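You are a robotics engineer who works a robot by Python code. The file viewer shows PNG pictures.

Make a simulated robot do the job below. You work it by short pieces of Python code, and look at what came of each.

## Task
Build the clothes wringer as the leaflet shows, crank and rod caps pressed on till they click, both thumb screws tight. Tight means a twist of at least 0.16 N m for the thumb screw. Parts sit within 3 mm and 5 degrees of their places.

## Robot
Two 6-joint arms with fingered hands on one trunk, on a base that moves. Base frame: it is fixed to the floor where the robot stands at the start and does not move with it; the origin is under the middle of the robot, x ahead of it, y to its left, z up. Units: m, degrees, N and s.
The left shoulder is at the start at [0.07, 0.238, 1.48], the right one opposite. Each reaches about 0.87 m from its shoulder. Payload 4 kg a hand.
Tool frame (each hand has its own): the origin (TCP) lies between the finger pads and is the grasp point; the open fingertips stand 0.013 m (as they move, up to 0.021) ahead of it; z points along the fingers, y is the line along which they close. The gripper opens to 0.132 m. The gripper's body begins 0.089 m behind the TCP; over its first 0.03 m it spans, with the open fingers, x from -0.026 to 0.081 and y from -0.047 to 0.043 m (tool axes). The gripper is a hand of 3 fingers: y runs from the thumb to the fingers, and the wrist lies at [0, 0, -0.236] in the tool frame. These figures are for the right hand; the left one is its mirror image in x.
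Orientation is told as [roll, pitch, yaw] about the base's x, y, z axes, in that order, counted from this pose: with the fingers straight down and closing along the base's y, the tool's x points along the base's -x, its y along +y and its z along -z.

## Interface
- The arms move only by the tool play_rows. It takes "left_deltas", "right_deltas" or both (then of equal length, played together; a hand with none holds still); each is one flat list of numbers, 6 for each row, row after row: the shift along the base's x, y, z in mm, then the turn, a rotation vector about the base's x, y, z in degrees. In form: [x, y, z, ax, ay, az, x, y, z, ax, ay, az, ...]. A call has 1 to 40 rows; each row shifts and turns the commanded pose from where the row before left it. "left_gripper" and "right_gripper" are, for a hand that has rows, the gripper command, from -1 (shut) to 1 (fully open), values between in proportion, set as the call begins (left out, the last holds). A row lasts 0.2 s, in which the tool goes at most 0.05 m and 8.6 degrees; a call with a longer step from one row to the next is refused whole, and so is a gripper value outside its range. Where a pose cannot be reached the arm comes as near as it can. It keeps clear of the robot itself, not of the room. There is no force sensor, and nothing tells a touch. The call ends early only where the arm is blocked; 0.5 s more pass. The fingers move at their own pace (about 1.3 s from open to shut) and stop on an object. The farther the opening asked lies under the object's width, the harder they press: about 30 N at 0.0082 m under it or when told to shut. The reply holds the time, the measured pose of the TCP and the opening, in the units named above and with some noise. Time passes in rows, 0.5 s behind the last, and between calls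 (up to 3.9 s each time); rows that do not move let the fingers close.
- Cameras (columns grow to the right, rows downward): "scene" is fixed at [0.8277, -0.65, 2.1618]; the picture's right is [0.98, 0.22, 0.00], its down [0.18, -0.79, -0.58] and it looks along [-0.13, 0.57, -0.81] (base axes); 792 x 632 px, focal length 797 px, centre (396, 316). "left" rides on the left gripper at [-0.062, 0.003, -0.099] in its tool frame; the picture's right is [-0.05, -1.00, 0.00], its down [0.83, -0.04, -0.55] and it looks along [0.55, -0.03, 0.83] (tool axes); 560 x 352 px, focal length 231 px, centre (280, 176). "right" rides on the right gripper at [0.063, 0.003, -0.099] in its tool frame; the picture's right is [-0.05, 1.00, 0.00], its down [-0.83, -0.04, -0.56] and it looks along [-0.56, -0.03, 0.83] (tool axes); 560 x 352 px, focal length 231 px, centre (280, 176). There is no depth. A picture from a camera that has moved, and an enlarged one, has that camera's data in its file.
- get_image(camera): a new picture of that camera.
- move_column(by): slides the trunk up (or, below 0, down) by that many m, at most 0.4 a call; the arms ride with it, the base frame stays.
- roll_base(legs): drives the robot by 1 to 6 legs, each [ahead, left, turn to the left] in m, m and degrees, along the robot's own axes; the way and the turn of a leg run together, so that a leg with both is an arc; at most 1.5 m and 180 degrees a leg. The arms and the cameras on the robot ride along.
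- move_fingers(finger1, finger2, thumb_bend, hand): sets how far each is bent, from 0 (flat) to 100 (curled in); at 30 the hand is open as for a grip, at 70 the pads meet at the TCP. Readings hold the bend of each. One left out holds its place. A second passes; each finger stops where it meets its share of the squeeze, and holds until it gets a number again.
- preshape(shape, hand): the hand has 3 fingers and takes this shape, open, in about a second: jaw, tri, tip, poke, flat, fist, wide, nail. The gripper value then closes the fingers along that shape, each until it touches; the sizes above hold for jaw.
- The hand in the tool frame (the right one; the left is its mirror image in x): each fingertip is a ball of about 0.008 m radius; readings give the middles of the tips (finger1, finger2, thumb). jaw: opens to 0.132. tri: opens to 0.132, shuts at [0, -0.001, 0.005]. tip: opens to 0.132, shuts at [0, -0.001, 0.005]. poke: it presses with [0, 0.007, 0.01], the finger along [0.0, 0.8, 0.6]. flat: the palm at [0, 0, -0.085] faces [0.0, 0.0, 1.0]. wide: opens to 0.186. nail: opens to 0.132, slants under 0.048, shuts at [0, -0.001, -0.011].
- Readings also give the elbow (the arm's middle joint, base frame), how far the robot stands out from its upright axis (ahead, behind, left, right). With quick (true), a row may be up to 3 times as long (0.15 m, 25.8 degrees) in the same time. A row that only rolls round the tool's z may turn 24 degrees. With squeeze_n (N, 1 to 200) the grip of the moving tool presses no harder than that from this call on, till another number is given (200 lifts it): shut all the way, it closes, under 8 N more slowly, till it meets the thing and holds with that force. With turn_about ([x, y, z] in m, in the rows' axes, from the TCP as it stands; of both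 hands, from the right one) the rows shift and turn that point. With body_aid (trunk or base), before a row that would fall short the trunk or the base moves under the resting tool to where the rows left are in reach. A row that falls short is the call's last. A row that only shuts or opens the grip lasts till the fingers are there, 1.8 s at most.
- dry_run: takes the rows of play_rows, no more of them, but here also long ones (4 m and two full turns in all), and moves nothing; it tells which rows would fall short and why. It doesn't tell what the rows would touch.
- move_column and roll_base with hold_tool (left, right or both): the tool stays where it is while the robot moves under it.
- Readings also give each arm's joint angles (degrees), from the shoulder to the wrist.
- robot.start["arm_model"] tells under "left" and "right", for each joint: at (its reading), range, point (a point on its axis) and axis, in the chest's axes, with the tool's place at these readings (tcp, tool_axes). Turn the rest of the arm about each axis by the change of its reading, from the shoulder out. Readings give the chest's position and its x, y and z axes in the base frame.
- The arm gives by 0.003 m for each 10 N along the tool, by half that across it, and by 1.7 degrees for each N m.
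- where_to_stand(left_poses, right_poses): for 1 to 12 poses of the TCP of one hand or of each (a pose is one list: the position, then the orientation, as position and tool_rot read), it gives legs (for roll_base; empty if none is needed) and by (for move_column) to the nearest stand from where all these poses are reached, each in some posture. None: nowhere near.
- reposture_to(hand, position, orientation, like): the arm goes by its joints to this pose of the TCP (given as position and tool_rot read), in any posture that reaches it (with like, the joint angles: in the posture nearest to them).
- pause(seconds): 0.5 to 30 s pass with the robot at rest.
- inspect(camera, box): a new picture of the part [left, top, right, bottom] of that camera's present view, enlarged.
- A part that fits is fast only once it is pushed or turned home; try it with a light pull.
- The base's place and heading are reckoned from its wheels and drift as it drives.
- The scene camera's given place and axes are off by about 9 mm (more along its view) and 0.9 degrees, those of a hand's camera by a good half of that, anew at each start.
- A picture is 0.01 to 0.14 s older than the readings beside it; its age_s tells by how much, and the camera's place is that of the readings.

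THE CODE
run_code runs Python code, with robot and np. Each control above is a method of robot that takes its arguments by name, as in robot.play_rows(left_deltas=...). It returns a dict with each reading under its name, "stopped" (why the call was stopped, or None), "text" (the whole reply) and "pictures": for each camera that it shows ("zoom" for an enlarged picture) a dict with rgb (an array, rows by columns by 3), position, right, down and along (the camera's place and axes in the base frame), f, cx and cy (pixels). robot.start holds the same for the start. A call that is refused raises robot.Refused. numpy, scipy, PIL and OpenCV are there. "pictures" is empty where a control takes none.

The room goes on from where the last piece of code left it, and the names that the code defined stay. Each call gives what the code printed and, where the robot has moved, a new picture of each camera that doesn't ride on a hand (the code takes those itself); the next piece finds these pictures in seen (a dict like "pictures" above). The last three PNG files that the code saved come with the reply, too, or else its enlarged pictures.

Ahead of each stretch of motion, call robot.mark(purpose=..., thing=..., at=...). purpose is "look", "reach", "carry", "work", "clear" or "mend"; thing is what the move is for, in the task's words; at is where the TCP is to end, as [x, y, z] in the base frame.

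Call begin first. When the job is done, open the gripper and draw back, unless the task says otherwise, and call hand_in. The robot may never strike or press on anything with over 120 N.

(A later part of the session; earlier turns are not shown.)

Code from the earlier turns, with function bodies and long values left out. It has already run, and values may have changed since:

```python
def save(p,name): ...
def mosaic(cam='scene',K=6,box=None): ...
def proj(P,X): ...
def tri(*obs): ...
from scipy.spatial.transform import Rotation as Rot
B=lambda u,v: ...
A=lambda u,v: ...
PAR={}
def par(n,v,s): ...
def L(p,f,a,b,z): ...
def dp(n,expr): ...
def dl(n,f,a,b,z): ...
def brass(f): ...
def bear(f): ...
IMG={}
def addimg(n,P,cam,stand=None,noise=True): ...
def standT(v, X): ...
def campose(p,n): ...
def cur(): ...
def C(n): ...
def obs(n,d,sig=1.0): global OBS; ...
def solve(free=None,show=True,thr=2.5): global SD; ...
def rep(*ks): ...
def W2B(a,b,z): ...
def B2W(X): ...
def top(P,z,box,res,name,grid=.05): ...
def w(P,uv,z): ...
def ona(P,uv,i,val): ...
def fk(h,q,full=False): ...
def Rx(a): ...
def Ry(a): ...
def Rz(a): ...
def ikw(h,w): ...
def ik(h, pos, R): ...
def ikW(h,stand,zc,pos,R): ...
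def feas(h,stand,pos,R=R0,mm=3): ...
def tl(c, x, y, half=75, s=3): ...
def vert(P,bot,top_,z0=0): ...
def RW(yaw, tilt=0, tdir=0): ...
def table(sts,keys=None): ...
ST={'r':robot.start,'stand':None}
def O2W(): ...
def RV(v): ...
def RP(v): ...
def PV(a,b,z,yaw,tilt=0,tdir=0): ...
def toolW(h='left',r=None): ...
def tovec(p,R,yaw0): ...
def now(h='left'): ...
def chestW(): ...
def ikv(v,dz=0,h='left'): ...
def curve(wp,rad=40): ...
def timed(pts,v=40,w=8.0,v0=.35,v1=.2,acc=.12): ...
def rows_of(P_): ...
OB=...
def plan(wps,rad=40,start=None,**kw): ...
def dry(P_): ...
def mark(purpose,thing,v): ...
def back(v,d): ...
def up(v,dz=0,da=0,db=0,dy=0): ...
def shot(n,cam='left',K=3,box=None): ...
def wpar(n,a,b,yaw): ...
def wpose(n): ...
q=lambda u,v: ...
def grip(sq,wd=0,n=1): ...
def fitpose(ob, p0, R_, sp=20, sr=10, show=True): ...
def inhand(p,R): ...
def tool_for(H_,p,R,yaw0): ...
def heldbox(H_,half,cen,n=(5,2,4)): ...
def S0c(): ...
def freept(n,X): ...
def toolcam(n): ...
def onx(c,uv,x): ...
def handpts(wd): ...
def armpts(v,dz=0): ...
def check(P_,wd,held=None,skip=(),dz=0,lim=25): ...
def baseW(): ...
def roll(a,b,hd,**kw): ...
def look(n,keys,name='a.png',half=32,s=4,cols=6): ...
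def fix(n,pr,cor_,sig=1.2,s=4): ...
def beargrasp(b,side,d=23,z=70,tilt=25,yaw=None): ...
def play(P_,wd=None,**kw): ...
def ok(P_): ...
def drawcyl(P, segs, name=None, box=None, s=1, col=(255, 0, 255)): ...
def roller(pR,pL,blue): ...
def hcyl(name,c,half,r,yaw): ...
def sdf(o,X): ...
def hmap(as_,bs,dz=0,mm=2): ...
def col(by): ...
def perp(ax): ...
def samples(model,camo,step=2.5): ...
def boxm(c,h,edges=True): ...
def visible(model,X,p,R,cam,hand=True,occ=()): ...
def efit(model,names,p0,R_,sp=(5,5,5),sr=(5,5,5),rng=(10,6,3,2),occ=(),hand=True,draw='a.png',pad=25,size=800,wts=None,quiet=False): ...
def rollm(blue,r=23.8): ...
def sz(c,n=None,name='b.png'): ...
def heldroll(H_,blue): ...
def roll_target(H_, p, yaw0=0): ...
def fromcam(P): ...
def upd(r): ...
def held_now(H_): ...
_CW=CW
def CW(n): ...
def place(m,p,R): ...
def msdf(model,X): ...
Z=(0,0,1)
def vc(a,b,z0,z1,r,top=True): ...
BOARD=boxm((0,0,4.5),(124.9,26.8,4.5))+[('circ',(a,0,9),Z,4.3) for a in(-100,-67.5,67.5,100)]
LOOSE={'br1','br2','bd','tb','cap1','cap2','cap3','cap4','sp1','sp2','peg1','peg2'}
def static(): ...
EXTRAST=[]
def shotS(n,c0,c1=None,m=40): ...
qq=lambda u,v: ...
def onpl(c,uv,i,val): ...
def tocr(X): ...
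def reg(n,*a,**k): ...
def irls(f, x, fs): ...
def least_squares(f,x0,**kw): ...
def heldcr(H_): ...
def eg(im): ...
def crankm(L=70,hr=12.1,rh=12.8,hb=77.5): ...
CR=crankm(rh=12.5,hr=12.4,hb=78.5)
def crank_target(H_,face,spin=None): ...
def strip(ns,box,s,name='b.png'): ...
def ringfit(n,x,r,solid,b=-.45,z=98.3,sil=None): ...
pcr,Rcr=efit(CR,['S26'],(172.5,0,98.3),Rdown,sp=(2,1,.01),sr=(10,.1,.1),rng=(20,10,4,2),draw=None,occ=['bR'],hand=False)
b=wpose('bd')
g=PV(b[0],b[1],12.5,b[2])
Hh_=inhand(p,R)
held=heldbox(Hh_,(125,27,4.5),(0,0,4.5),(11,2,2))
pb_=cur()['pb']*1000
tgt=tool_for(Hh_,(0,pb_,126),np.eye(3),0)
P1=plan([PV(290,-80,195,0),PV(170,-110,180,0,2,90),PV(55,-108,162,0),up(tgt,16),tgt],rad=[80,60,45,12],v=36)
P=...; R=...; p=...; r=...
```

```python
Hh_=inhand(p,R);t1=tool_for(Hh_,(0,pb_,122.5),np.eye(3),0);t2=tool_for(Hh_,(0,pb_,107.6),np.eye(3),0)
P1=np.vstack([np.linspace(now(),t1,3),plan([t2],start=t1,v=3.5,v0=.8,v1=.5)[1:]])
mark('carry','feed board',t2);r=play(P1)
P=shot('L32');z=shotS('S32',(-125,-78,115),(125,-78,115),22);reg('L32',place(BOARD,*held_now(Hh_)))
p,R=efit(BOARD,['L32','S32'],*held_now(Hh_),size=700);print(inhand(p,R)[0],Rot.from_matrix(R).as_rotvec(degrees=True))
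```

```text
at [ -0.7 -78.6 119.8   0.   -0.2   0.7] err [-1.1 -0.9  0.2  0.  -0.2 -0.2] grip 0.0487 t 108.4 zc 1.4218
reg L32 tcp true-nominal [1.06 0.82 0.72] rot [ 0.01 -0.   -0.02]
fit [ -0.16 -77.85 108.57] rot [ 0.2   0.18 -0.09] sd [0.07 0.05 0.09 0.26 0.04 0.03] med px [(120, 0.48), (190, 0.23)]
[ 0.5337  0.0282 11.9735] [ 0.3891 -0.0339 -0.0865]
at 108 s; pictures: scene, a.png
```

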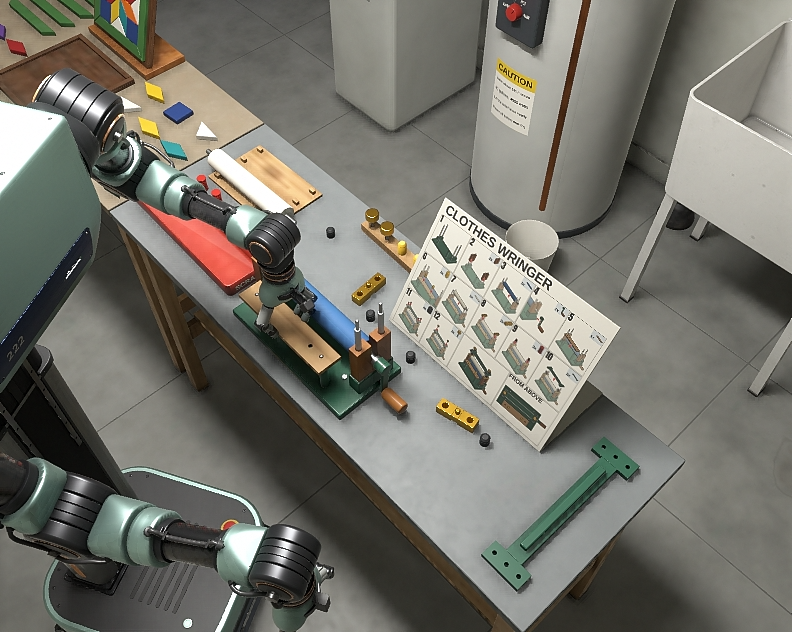

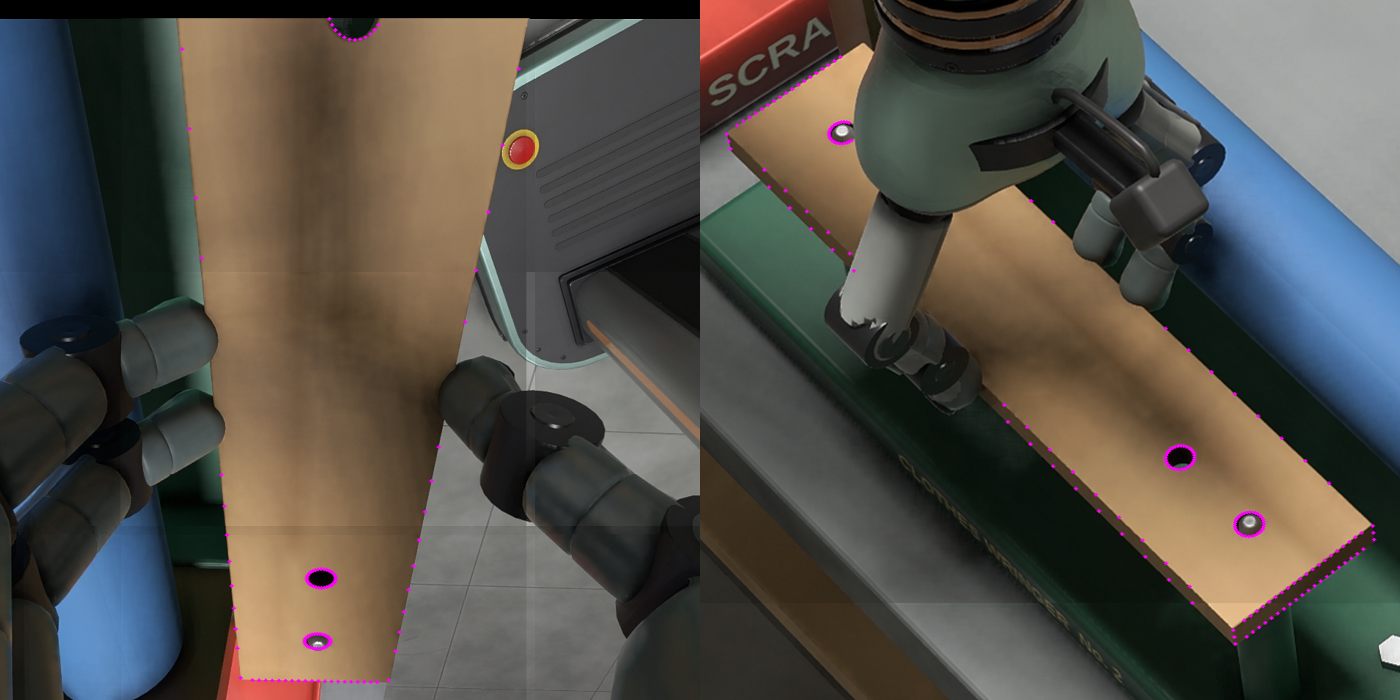

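```python
OB['board']=((0,-77.8,112.5),(125,27,4.5),0);EXTRAST+=place(BOARD,np.array([-.1,-77.85,108]),np.eye(3))
n0=now();e=up(n0,45);P1=np.vstack([[n0],plan([e],v=25,v1=.6)]);check(P1,64,skip=['board'])
if ok(P1):
    mark('clear','feed board',e);r=play(P1,wd=64)
pg=cur()['peg1']*1000;print(pg,cur()['peg2']*1000)
g=PV(pg[0],pg[1]-2.5,43,0);pre=up(g,35)
P2=plan([PV(-15,60,172,0),up(pre,75)],rad=100);check(P2,50);print(ok(P2));check(plan([g],start=pre),38,dz=-.075)
for a in(-67.5,67.5):
    for dz in(0,-.04,-.075): print(a,dz,[None if q is None else q.round(0) for q,m in(ikv(PV(a,-80,z,0),dz) for z in(140,170))])
```

```text
rows 4 clear {'blue': (9, 0.0, 0)} | joint margin 16.7 at 4 [-25.  36. 127.  33. -96.  81.] q7 [74, 76, 81]
at [  0.3 -76.5 164.9  -0.1  -0.1   0.6] err [-0.   1.2 -0.6 -0.1  0.1 -0.1] grip 0.0638 t 110.4 zc 1.4217
[-45.6432 266.9366] [  7.0465 263.0657]
rows 12 clear {} | joint margin 16.8 at 0 [-25.  36. 127.  33. -96.  81.] q7 [81, 68, 34]
True
rows 3 clear {'sc2': (22, 3.0, 0), 'peg1': (7, 3.0, 0), 'rack': (11, 3.0, 0)} | joint margin 18.5 at 3 [ 18.  47.  47.  45. -78.  30.] q7 [34, 31, 30]
-67.5 0 [array([-43.,  54., 129.,  38., -75.,  92.]), array([-48.,  72., 134.,  44., -67., 106.])]
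-67.5 -0.04 [None, None]
-67.5 -0.075 [None, None]
67.5 0 [array([ -12.,   15.,  117.,   15., -104.,   67.]), array([ -11.,   16.,  121.,   17., -109.,   69.])]
67.5 -0.04 [array([ -11.,   17.,  122.,   18., -110.,   70.]), array([  -9.,   19.,  126.,   21., -116.,   73.])]
67.5 -0.075 [array([  -8.,   19.,  127.,   21., -116.,   73.]), array([  -6.,   22.,  130.,   25., -121.,   76.])]
at 110 s; pictures: scene
```

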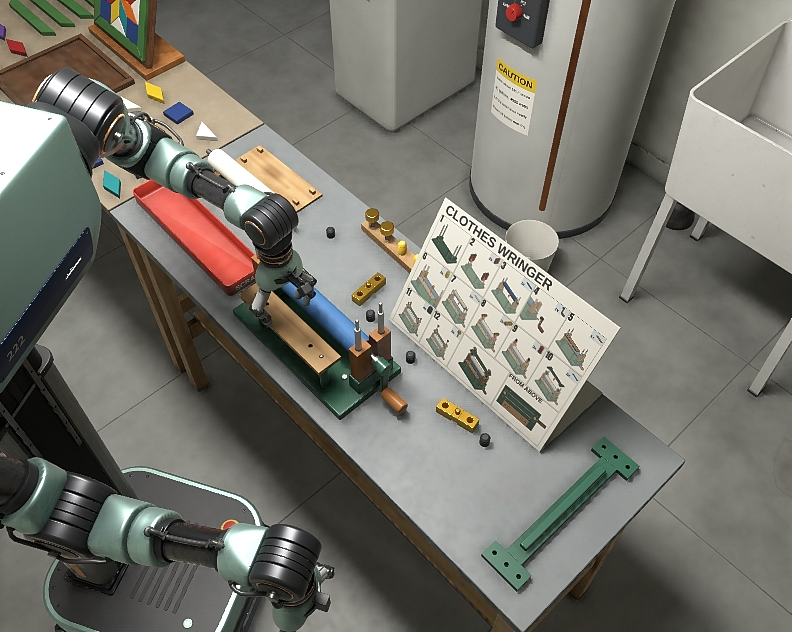

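```python
mark('reach','guide peg',pre);r=play(P2,wd=38);r=col(-.075)
P=shot('L33');save(P,'c.png')
LOOSE-={'peg1','peg2'}
PEG=[('cyl',(0,0,0),(0,0,26),10),('circ',(0,0,0),Z,10),('circ',(0,0,26),Z,10),('scyl',(0,0,26),(0,0,31.5),6),('circ',(0,0,31.6),Z,6)]
reg('L17',place(rollm(True),np.array([.7,.36,183]),np.eye(3)))
pp1,_=efit(PEG,['M0','L7','L10','L17'],(*pg,21),np.eye(3),sp=2,sr=.01,rng=(8,4,2),size=400,hand=False,draw='a.png')
pp2,_=efit(PEG,['L7','L10','L17'],(6.5,264.5,21),np.eye(3),sp=(2,2,.1),sr=.01,rng=(8,4,2),size=400,draw='b.png')
```

```text
at [-47.3 262.8 153.2  -0.1  -0.1   0.2] err [-1.7 -1.7  0.2 -0.1 -0.1  0.2] grip 0.0378 t 113.8 zc 1.4221
col -0.075 [-47.2 263.2  78.8  -0.1   0.    0.1] zc 1.3472 t 115.3
reg L17 tcp true-nominal [0.62 1.62 1.25] rot [ 0.03  0.02 -0.04]
fit [-45.46 266.66  21.69] rot [ 0.  0. -0.] sd [0.09 0.16 0.17 0.03 0.03 0.03] med px [(109, 0.49), (97, 0.5), (101, 0.5), (106, 0.51)]
fit [  6.36 265.5   20.81] rot [0. 0. 0.] sd [0.1  0.32 0.28 0.03 0.03 0.03] med px [(24, 0.26), (103, 0.27), (72, 0.37)]
at 115 s; pictures: scene, c.png, a.png, b.png
```

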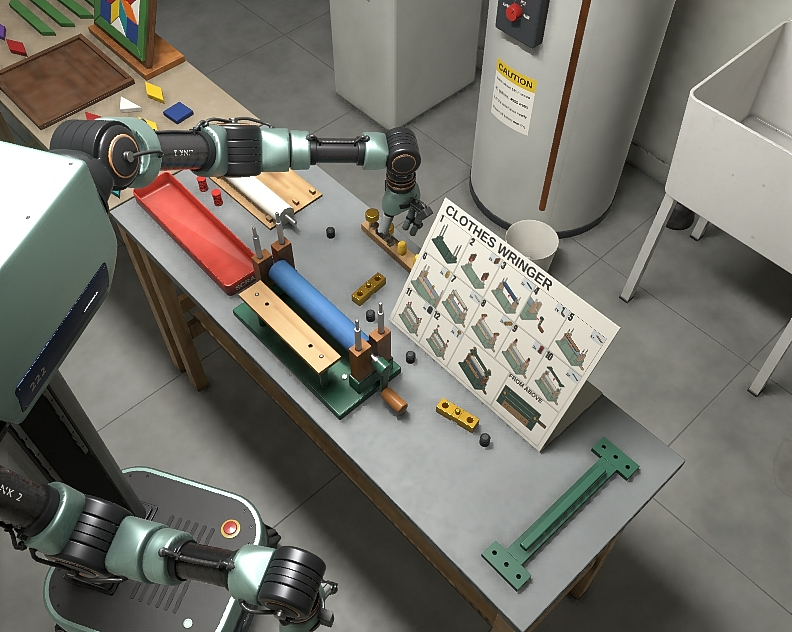

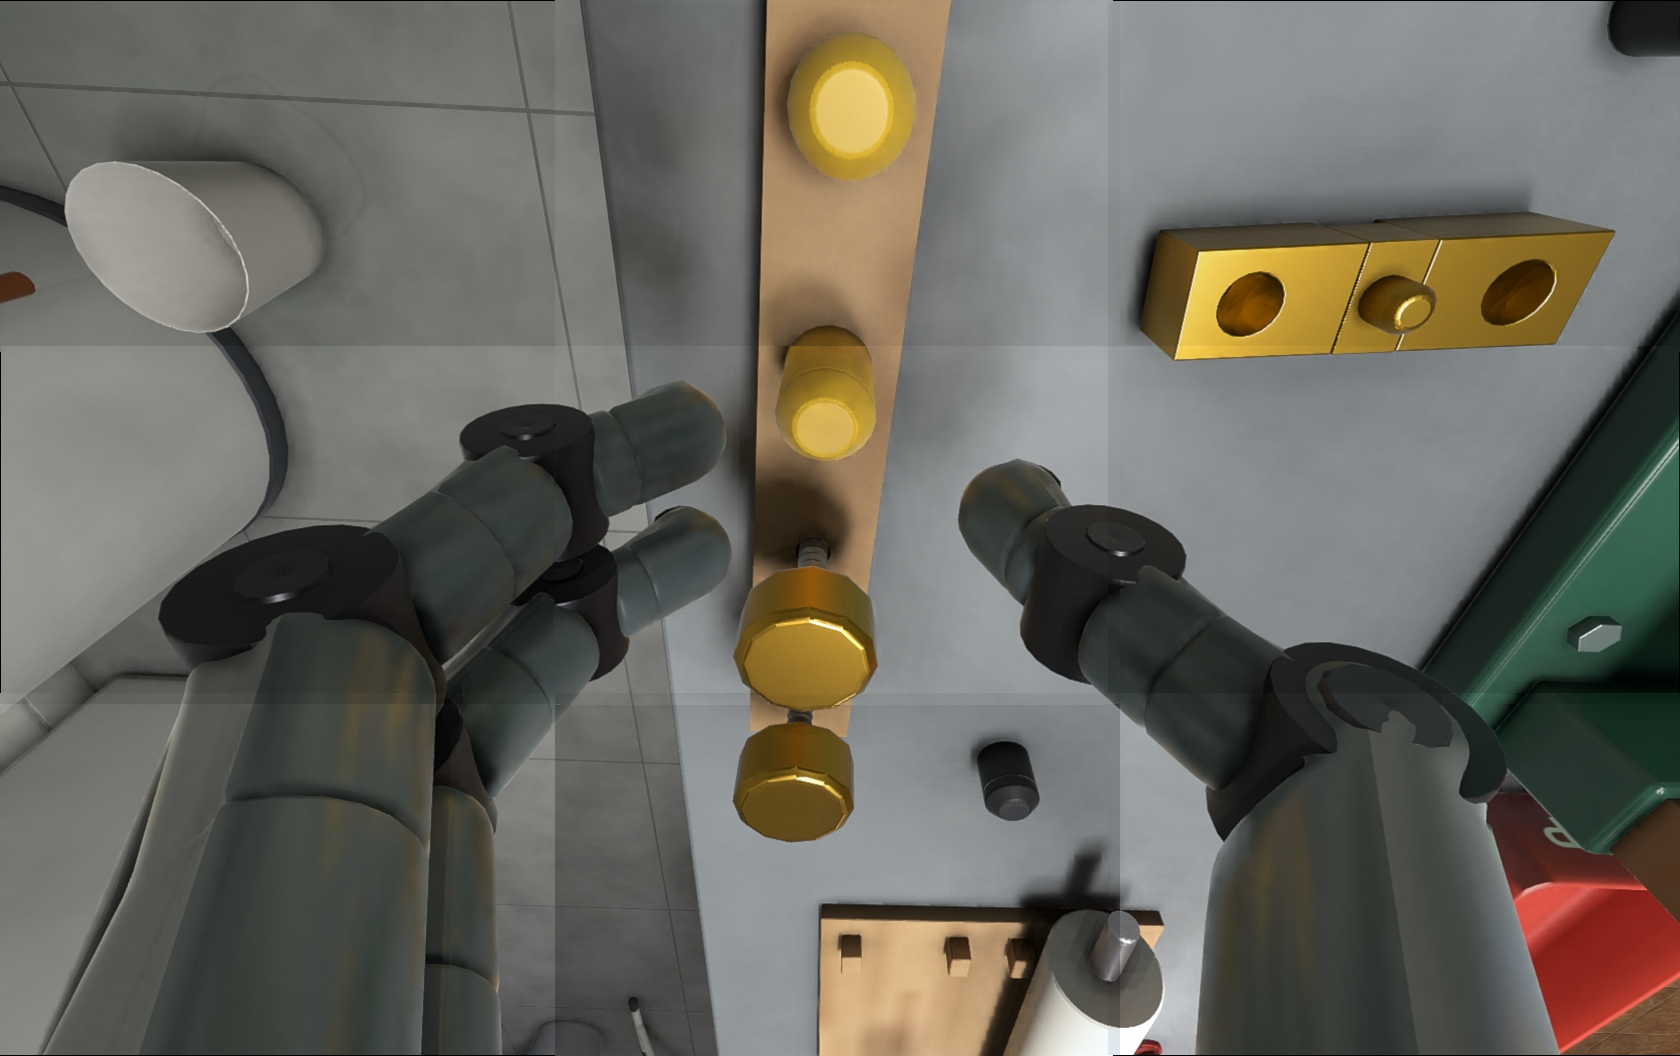

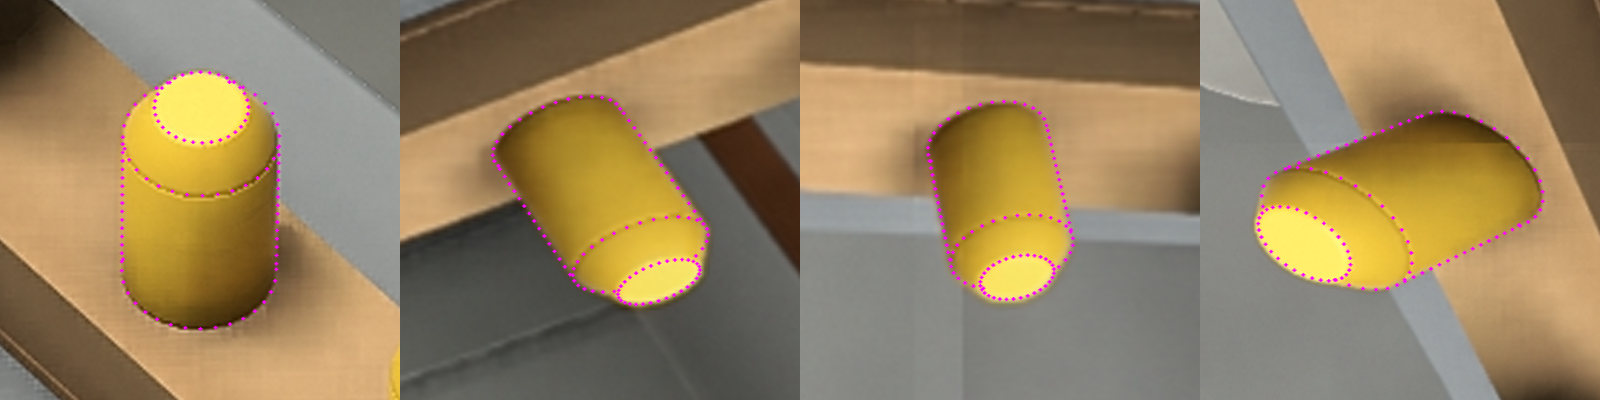

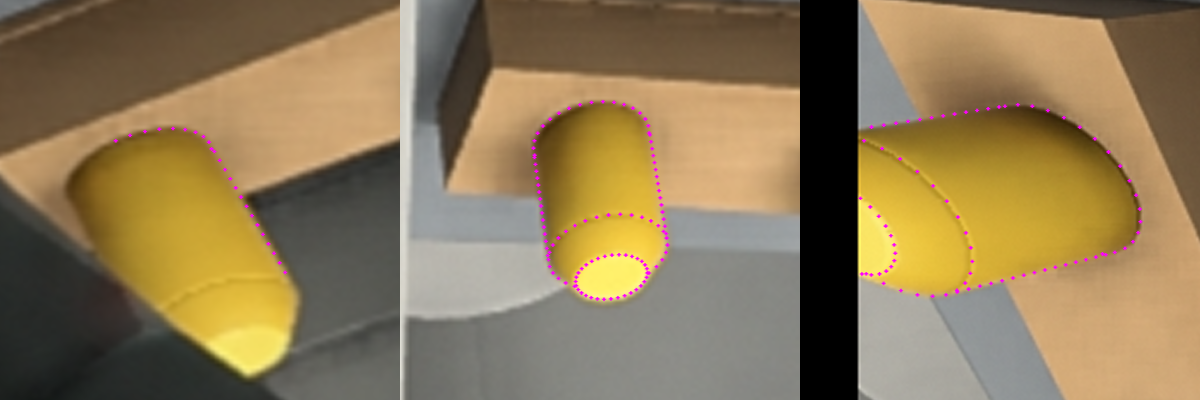

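```python
z=shotS('S33',(-125,-78,115),(250,0,30),25)
pbd,Rbd=efit(BOARD,['S33'],(0,-77.8,108),np.eye(3),sp=(2,2,.01),sr=(.01,.01,1),draw=None)
efit(CR,['S33'],pcr,Rcr,sp=(2,1,.01),sr=(10,.1,.1),rng=(10,4,2),draw=None,occ=['bR'],hand=False)
EXTRAST[1:]=place(BOARD,pbd,Rbd)
reg('L33');pp1,_=efit(PEG,['M0','L33','L10'],pp1,np.eye(3),sp=2,sr=.01,rng=(6,4,2),draw=None);pp2,_=efit(PEG,['L33','L10','L17'],(6.4,264.7,21.7),np.eye(3),sp=(2,2,.1),sr=.01,rng=(8,4,2),draw=None)
g=PV(pp1[0],pp1[1]-2.5,44,0);P1=plan([up(g,22),g],rad=10,v=14,v1=.15)
mark('reach','guide peg',g);r=play(P1);r=grip(10)
def shotL(n,c,half=70,K=6):
    # close 6x view of the hand camera round a W point
    P0=robot.get_image(camera='left')['pictures']['left'];addimg('tmp',P0,'left',ST['stand']);uv=proj(_CW('tmp'),np.array(c,float));PAR.pop('n_tmp');IMG.pop('tmp')
    P=mosaic('left',K,[max(0,uv[0]-half),max(0,uv[1]-half),uv[0]+half,uv[1]+half]);addimg(n,P,'left',ST['stand']);IMG[n]['r']=ST['r'];return P
P=shot('L34');z=sz(pp1,'S34',None);reg('L34',place(PEG,pp1,np.eye(3)))
p,R=efit(PEG,['L34','S34'],pp1,np.eye(3),sp=2,sr=3,size=600);Hh_=inhand(p,R);print(Hh_[0],Hh_[1][:,2])
```

```text
fit [ -0.48 -77.69 108.  ] rot [ 0.   -0.01 -0.08] sd [0.06 0.05 0.03 0.03 0.03 0.04] med px [(256, 0.26)]
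fit [172.87  -0.2   98.3 ] rot [-0.07 -0.06 -0.14] sd [0.12 0.13 0.03 0.2  0.17 0.25] med px [(144, 0.9)]
reg L33 tcp true-nominal [ 0.42 -0.37  0.23] rot [ 0.   -0.03 -0.02]
fit [-45.36 266.53  21.67] rot [-0.  0. -0.] sd [0.09 0.06 0.16 0.03 0.03 0.03] med px [(109, 0.43), (97, 0.62), (100, 0.51)]
fit [  6.66 264.63  21.61] rot [0. 0. 0.] sd [0.05 0.07 0.12 0.03 0.03 0.03] med px [(45, 0.73), (104, 0.47), (72, 0.44)]
at [-46.2 264.1  41.6  -0.1  -0.    0.1] err [-0.8  0.1 -2.4 -0.1 -0.   0.1] grip 0.0378 t 116.9 zc 1.3472
grip 0.0123 [66.0, 67.0, 66.0] [[-0.0122, 0.0141, 0.0055], [0.0118, 0.0125, 0.0055], [0.0001, -0.0163, 0.0037]] t 118.4 [-46.5 264.   41.6  -0.1   0.    0.1]
reg L34 tcp true-nominal [ 0.61 -0.52  0.86] rot [-0.01 -0.03 -0.02]
fit [-46.24 265.06  21.51] rot [ 1.64 -0.81  0.77] sd [0.16 0.13 0.23 0.31 0.35 9.84] med px [(63, 0.94), (72, 0.39)]
[ 0.3685  1.5905 20.9117] [ 0.0134 -0.0299 -0.9995]
at 118 s; pictures: scene, a.png
```

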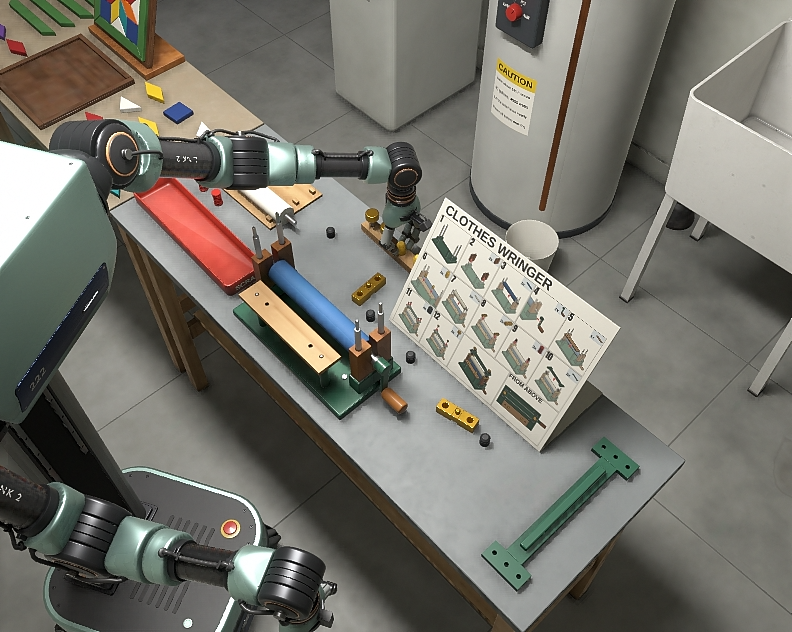

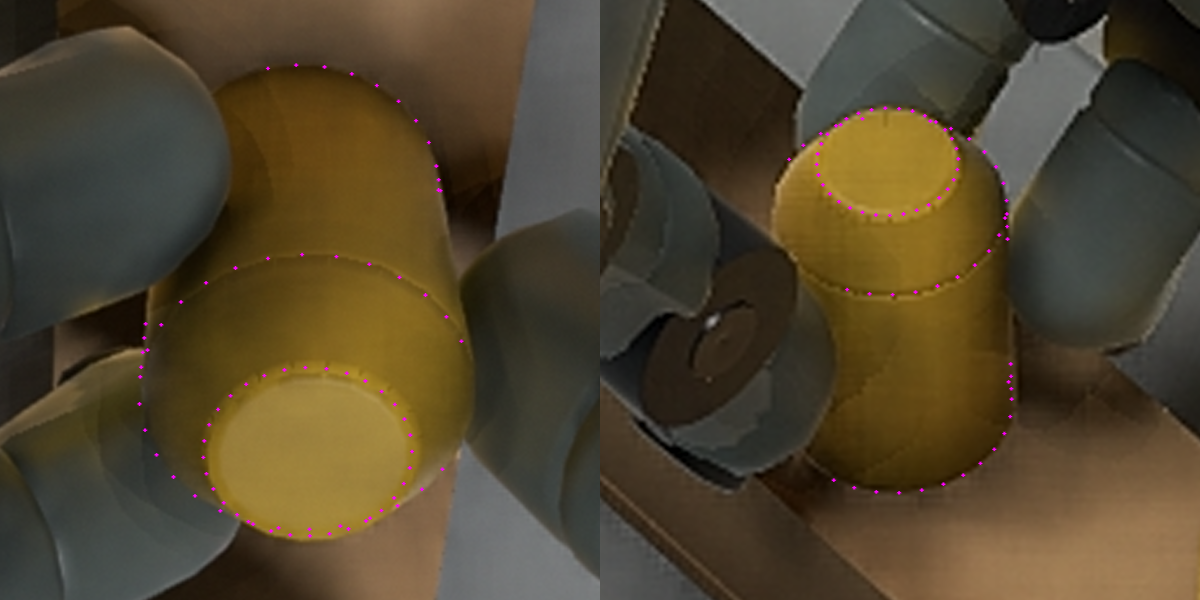

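```python
hL=pbd+Rbd@[-67.5,0,9];hR=pbd+Rbd@[67.5,0,9]
def upright(H_,pos,yaw):
    R=RW(yaw);a=R@H_[1][:,2];R=RV(np.degrees(np.cross(a,[0,0,1])))@R;return tovec((np.array(pos)-R@H_[0])/1000,R,yaw)
def heldv(H_,z0,z1,r): return np.c_[np.array([[0,0,z] for z in np.linspace(z0+r*.6,z1-r*.6,3)])@H_[1].T+H_[0],[r]*3]
tgt=upright(Hh_,hL+[0,0,14],0);del OB['peg1']
mark('carry','guide peg',tgt);r=col(.11)
P1=plan([PV(-40,100,180,0),up(tgt,24,5,15),tgt],rad=[100,22],v=38);check(P1,14,heldv(Hh_,-9,32,10))
if ok(P1):
    r=play(P1);P=shot('L35');save(P,'c.png');z=sz(hL+[0,0,15],'S35')
    reg('L35',place(PEG,*held_now(Hh_)))
    p,R=efit(PEG,['L35','S35'],*held_now(Hh_),sp=2,sr=2,size=500);print(inhand(p,R)[0],R[:,2],hL)
```

```text
col 0.11 [-45.2 263.4 151.6  -0.2   0.1   0.1] zc 1.4572 t 120.4
rows 13 clear {'blue': (21, 8.7, 49), 'board': (1, 13.0, 49), 'postL': (14, 13.0, 49)} | joint margin 14.8 at 8 [-34.  65. 114.  55. -69.  83.] q7 [30, 78, 85]
at [-67.4 -79.6 153.    0.4   0.7   1.7] err [-0.1 -1.1  1.1  0.4 -0.   0. ] grip 0.0113 t 123.5 zc 1.4571
reg L35 tcp true-nominal [0.43 0.75 0.01] rot [ 0.04 -0.02 -0.  ]
fit [-68.19 -77.96 131.79] rot [-2.12  0.36  0.09] sd [0.21 0.15 0.28 0.35 0.34 6.66] med px [(48, 0.55), (62, 0.42)]
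[ 0.9398  1.5284 21.1851] [0.0054 0.0364 0.9993] [-67.9832 -77.5885 116.9888]
at 123 s; pictures: scene, c.png, b.png, a.png
```

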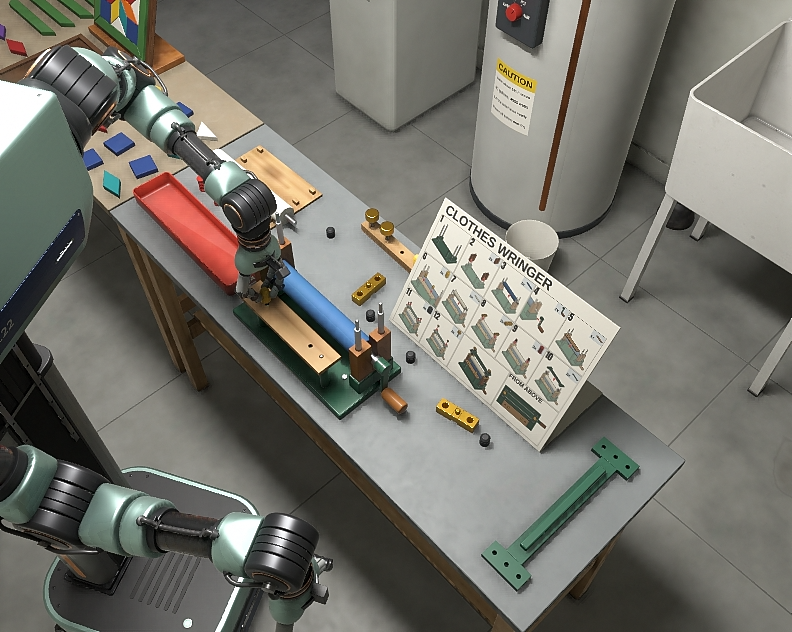

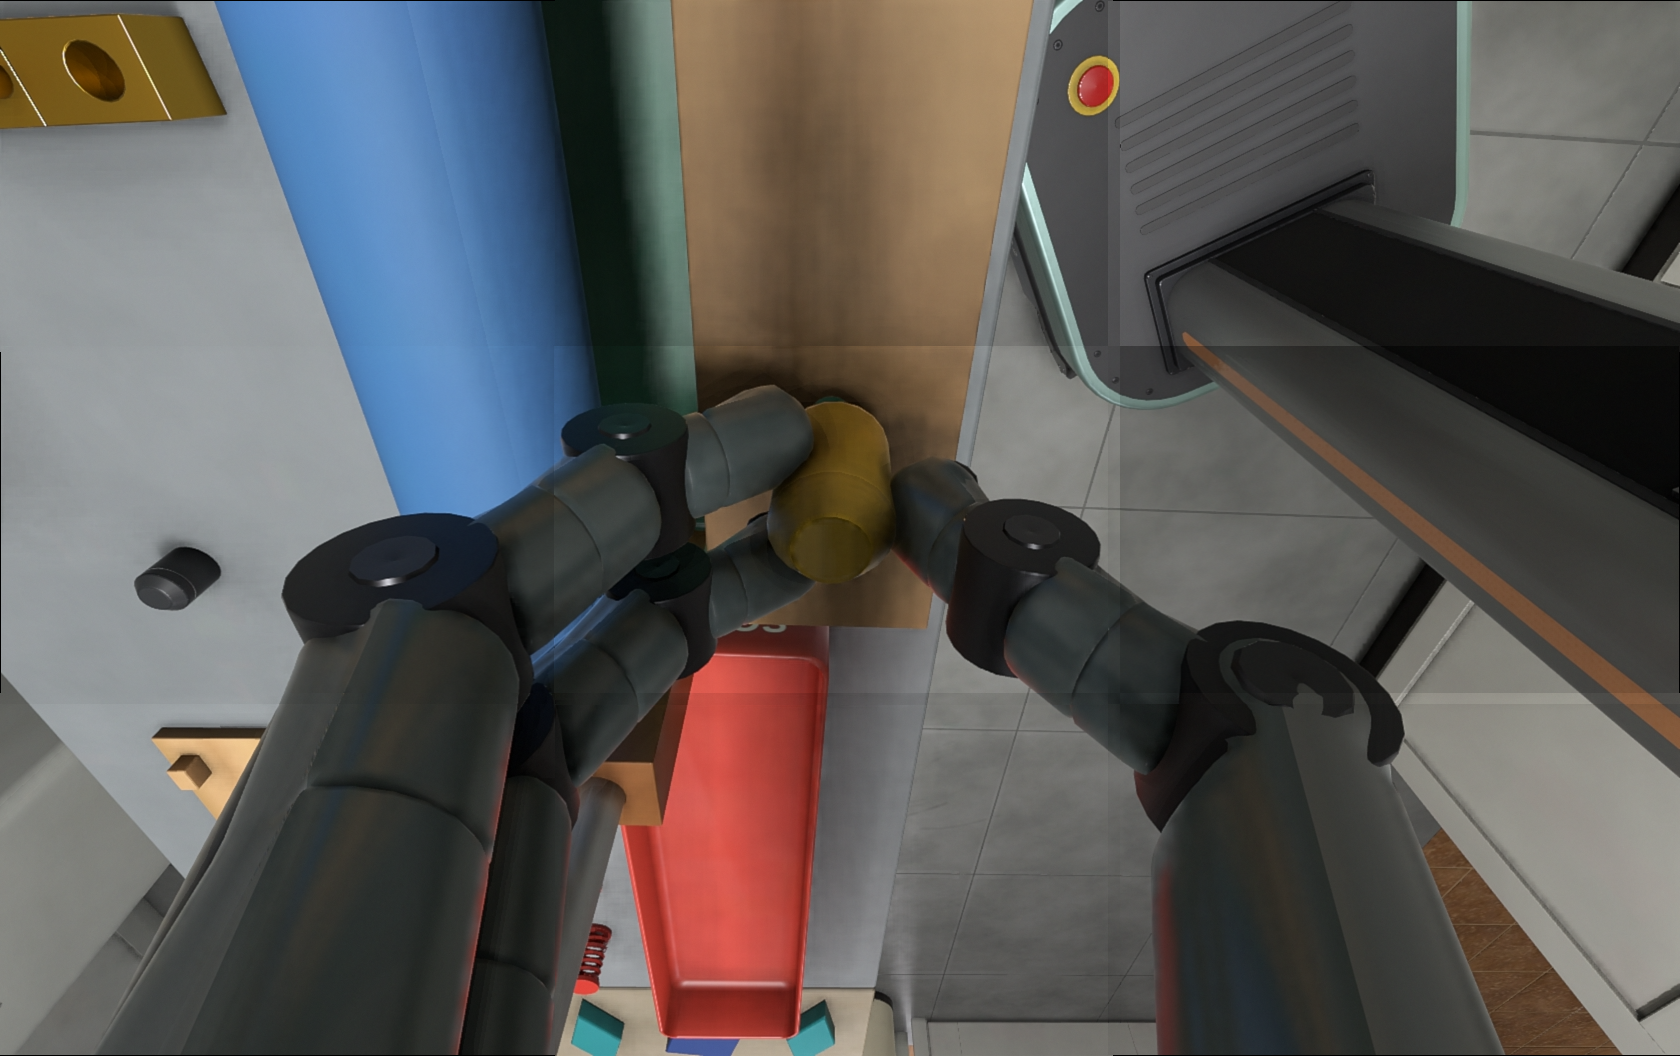

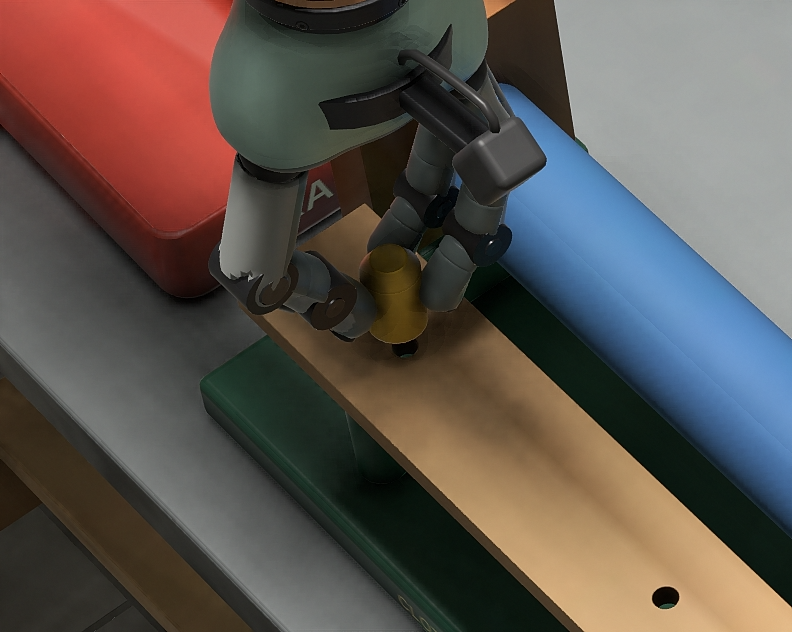

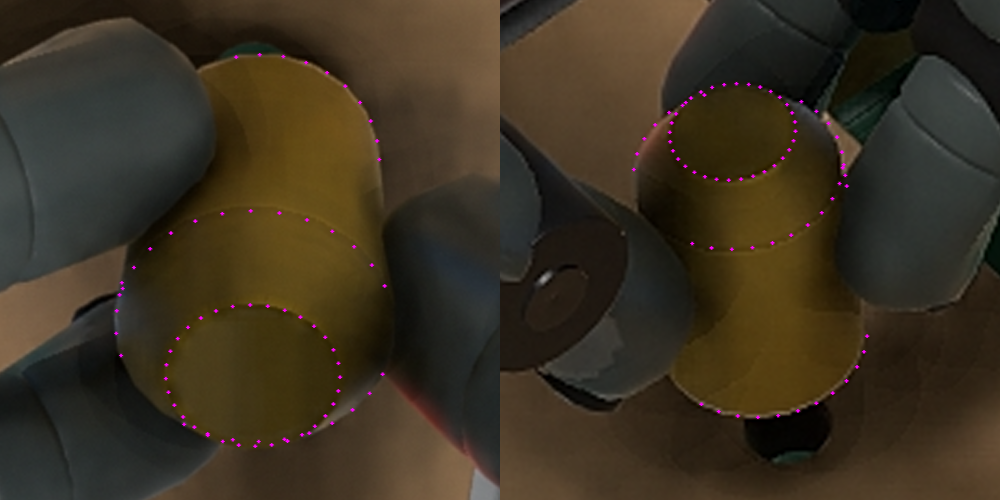

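```python
Hh_=inhand(p,R);t1=upright(Hh_,hL+[0,0,11.5],0);t2=upright(Hh_,hL+[0,0,-.8],0)
P1=np.vstack([np.linspace(now(),t1,3),plan([t2],start=t1,v=3.5,v0=.8,v1=.5)[1:]])
mark('carry','guide peg',t2);r=play(P1)
P=shot('L36');z=sz(hL+[0,0,15],'S36',None);reg('L36',place(PEG,*held_now(Hh_)))
p,R=efit(PEG,['L36','S36'],*held_now(Hh_),sp=2,sr=2,size=500);print(inhand(p,R)[0],R[:,2],hL)
```

```text
at [-67.6 -80.2 136.6  -0.1   0.3  -0.2] err [-0.7 -0.9 -0.8 -0.1 -0.1  0.2] grip 0.0113 t 125.2 zc 1.4571
reg L36 tcp true-nominal [0.25 0.59 0.82] rot [ 0.02 -0.01  0.01]
fit [-68.2  -77.92 116.94] rot [ 0.09  0.04 -0.01] sd [0.2  0.2  0.28 0.42 0.31 6.67] med px [(52, 0.49), (64, 0.5)]
[ 0.7851  1.6014 20.4874] [-0.0007  0.0014  1.    ] [-67.9832 -77.5885 116.9888]
at 125 s; pictures: scene, a.png
```

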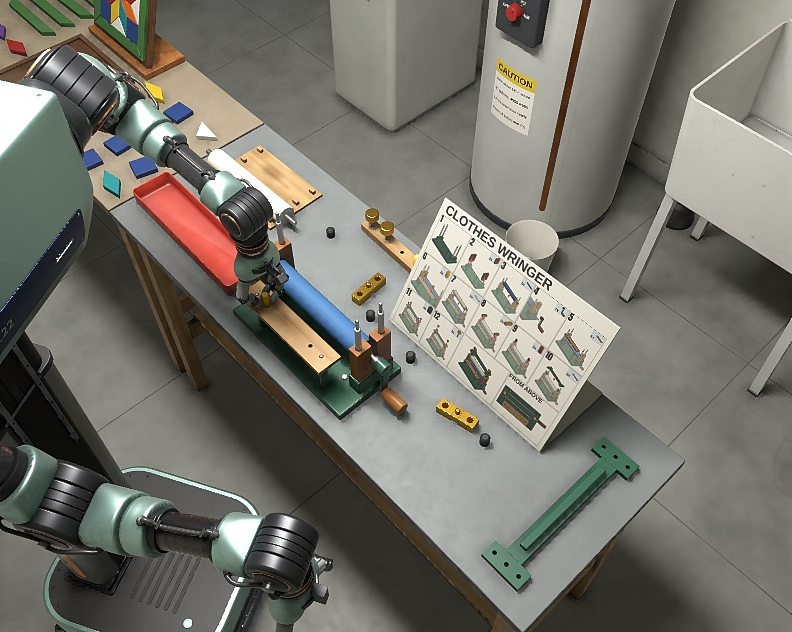

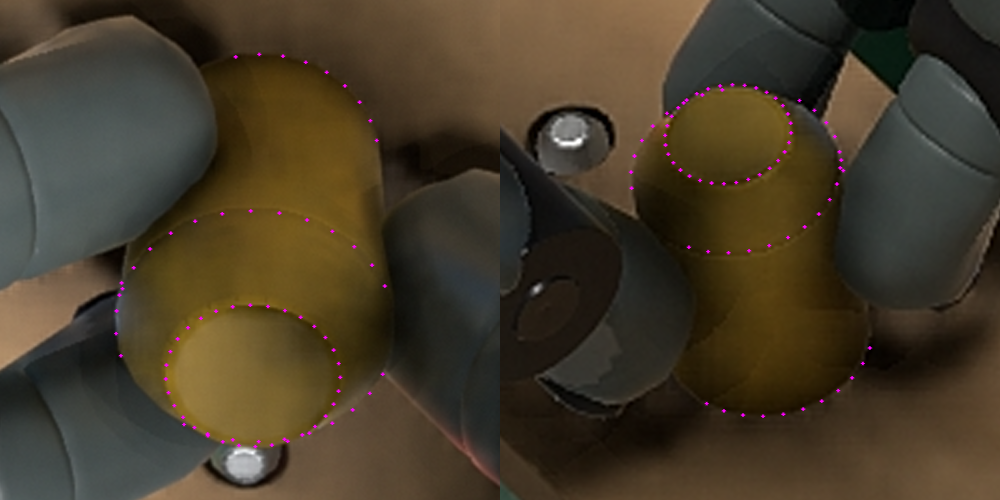

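```python
OB['pegL']=('c',-68,-78,10,117,149)
l10=CW('L10');m0=CW('M0');print(tri((m0,446*6+2.5,198*6+2.5),(l10,998,724))[0],tri((m0,391*6+2.5,322*6+2.5),(l10,1017,196))[0])
_sdf2=sdf
def sdf(o,X):
    if isinstance(o,str):
        d=np.stack([np.abs(X[:,0]-275)-208,((X[:,2])*.503-(X[:,1]-128)*.864),X[:,2]-266,X[:,1]-440],1);return np.linalg.norm(np.maximum(d,0),axis=1)+np.minimum(d.max(1),0)
    return _sdf2(o,X)
for yaw,tilt in((-90,0),(-100,0),(-180,0),(-180,4),(-165,4)):
    y_=RW(yaw)[:,1];g=PV(pp2[0]-1.8*y_[0],pp2[1]-1.8*y_[1],44,yaw,tilt,yaw);print(yaw,tilt,end=' ');check(plan([g],start=up(g,140)),36,dz=-.12,skip=['peg2','rack'])
```

```text
[ 62.7724 277.7604 264.0112] [ 57.6367 139.768  -17.8807]
-90 0 rows 7 clear {'leaflet': (5, 0.0, 7)} | joint margin 14.8 at 7 [ 27.  42.  44.  37. -80. -59.] q7 [-49, -55, -59]
-100 0 rows 7 clear {'leaflet': (4, 7.0, 7)} | joint margin 14.6 at 7 [ 27.  42.  43.  37. -80. -69.] q7 [-59, -65, -69]
-180 0 rows 7 clear {'leaflet': (9, 7.0, 44)} | joint margin 13.5 at 7 [  28.   42.   42.   37.  -80. -150.] q7 [-139, -145, -150]
-180 4 rows 7 clear {'leaflet': (20, 3.0, 47)} | joint margin 15.8 at 7 [  25.   44.   45.   43.  -78. -150.] q7 [-138, -145, -150]
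-165 4 rows 7 clear {'leaflet': (22, 7.0, 47)} | joint margin 18.0 at 7 [  23.   44.   47.   43.  -78. -134.] q7 [-122, -129, -134]
at 125 s; pictures: none, as the robot has not moved
```

```python
n0=now();e=up(n0,36);P1=np.vstack([[n0],plan([e],v=22,v1=.6)]);check(P1,36,skip=['pegL'])
yaw=-162;y_=RW(yaw)[:,1];g=PV(pp2[0]-1.8*y_[0],pp2[1]-1.8*y_[1],44,yaw,4,yaw);pre=up(g,33)
if ok(P1):
    mark('clear','guide peg',e);r=play(P1,wd=36)
P2=plan([PV(-30,60,190,-75),PV(-15,200,197,-140,4,-150),up(pre,120)],rad=[100,60],w=8.4);check(P2,36);check(plan([g],start=up(g,153)),36,dz=-.12,skip=['peg2','rack'])
if ok(P2):
    mark('reach','second guide peg',pre);r=play(P2);r=col(-.12)
    P=shot('L37');save(P,'c.png');reg('L37');print(now())
    p,_=efit(PEG,['L37','L33','L17'],pp2,np.eye(3),sp=(2,2,.1),sr=.01,rng=(8,4,2),size=400)
```

```text
rows 4 clear {'postL': (17, 0.0, 0), 'board': (7, 1.0, 24)} | joint margin 15.7 at 4 [-42.  52. 128.  37. -76.  91.] q7 [81, 83, 91]
at [-68.3 -78.6 172.   -0.1   0.3  -0.2] err [-1.   1.  -1.4  0.  -0.   0. ] grip 0.0359 t 127.8 zc 1.457
rows 22 clear {'pegL': (11, 1.7, 24)} | joint margin 15.9 at 0 [-42.  53. 128.  37. -76.  91.] q7 [91, -12, -127]
rows 7 clear {'leaflet': (22, 2.7, 47)} | joint margin 18.6 at 7 [  23.   44.   47.   43.  -78. -131.] q7 [-118, -126, -131]
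at [   4.9  264.8  196.5 -162.1   -3.9   -0.5] err [-1.2 -1.6 -0.5 -0.1 -0.1  0.8] grip 0.0359 t 132.7 zc 1.4573
col -0.12 [   4.6  265.3   78.1 -162.    -3.8   -0.7] zc 1.3374 t 134.7
reg L37 tcp true-nominal [-0.48 -0.65  0.05] rot [-0.01  0.   -0.06]
[   4.106   264.6845   78.1178 -162.0133   -3.7878   -0.6799]
fit [  6.73 263.94  21.84] rot [-0.  0. -0.] sd [0.05 0.05 0.12 0.03 0.03 0.03] med px [(77, 0.57), (36, 1.1), (71, 0.7)]
at 135 s; pictures: scene, c.png, a.png
```

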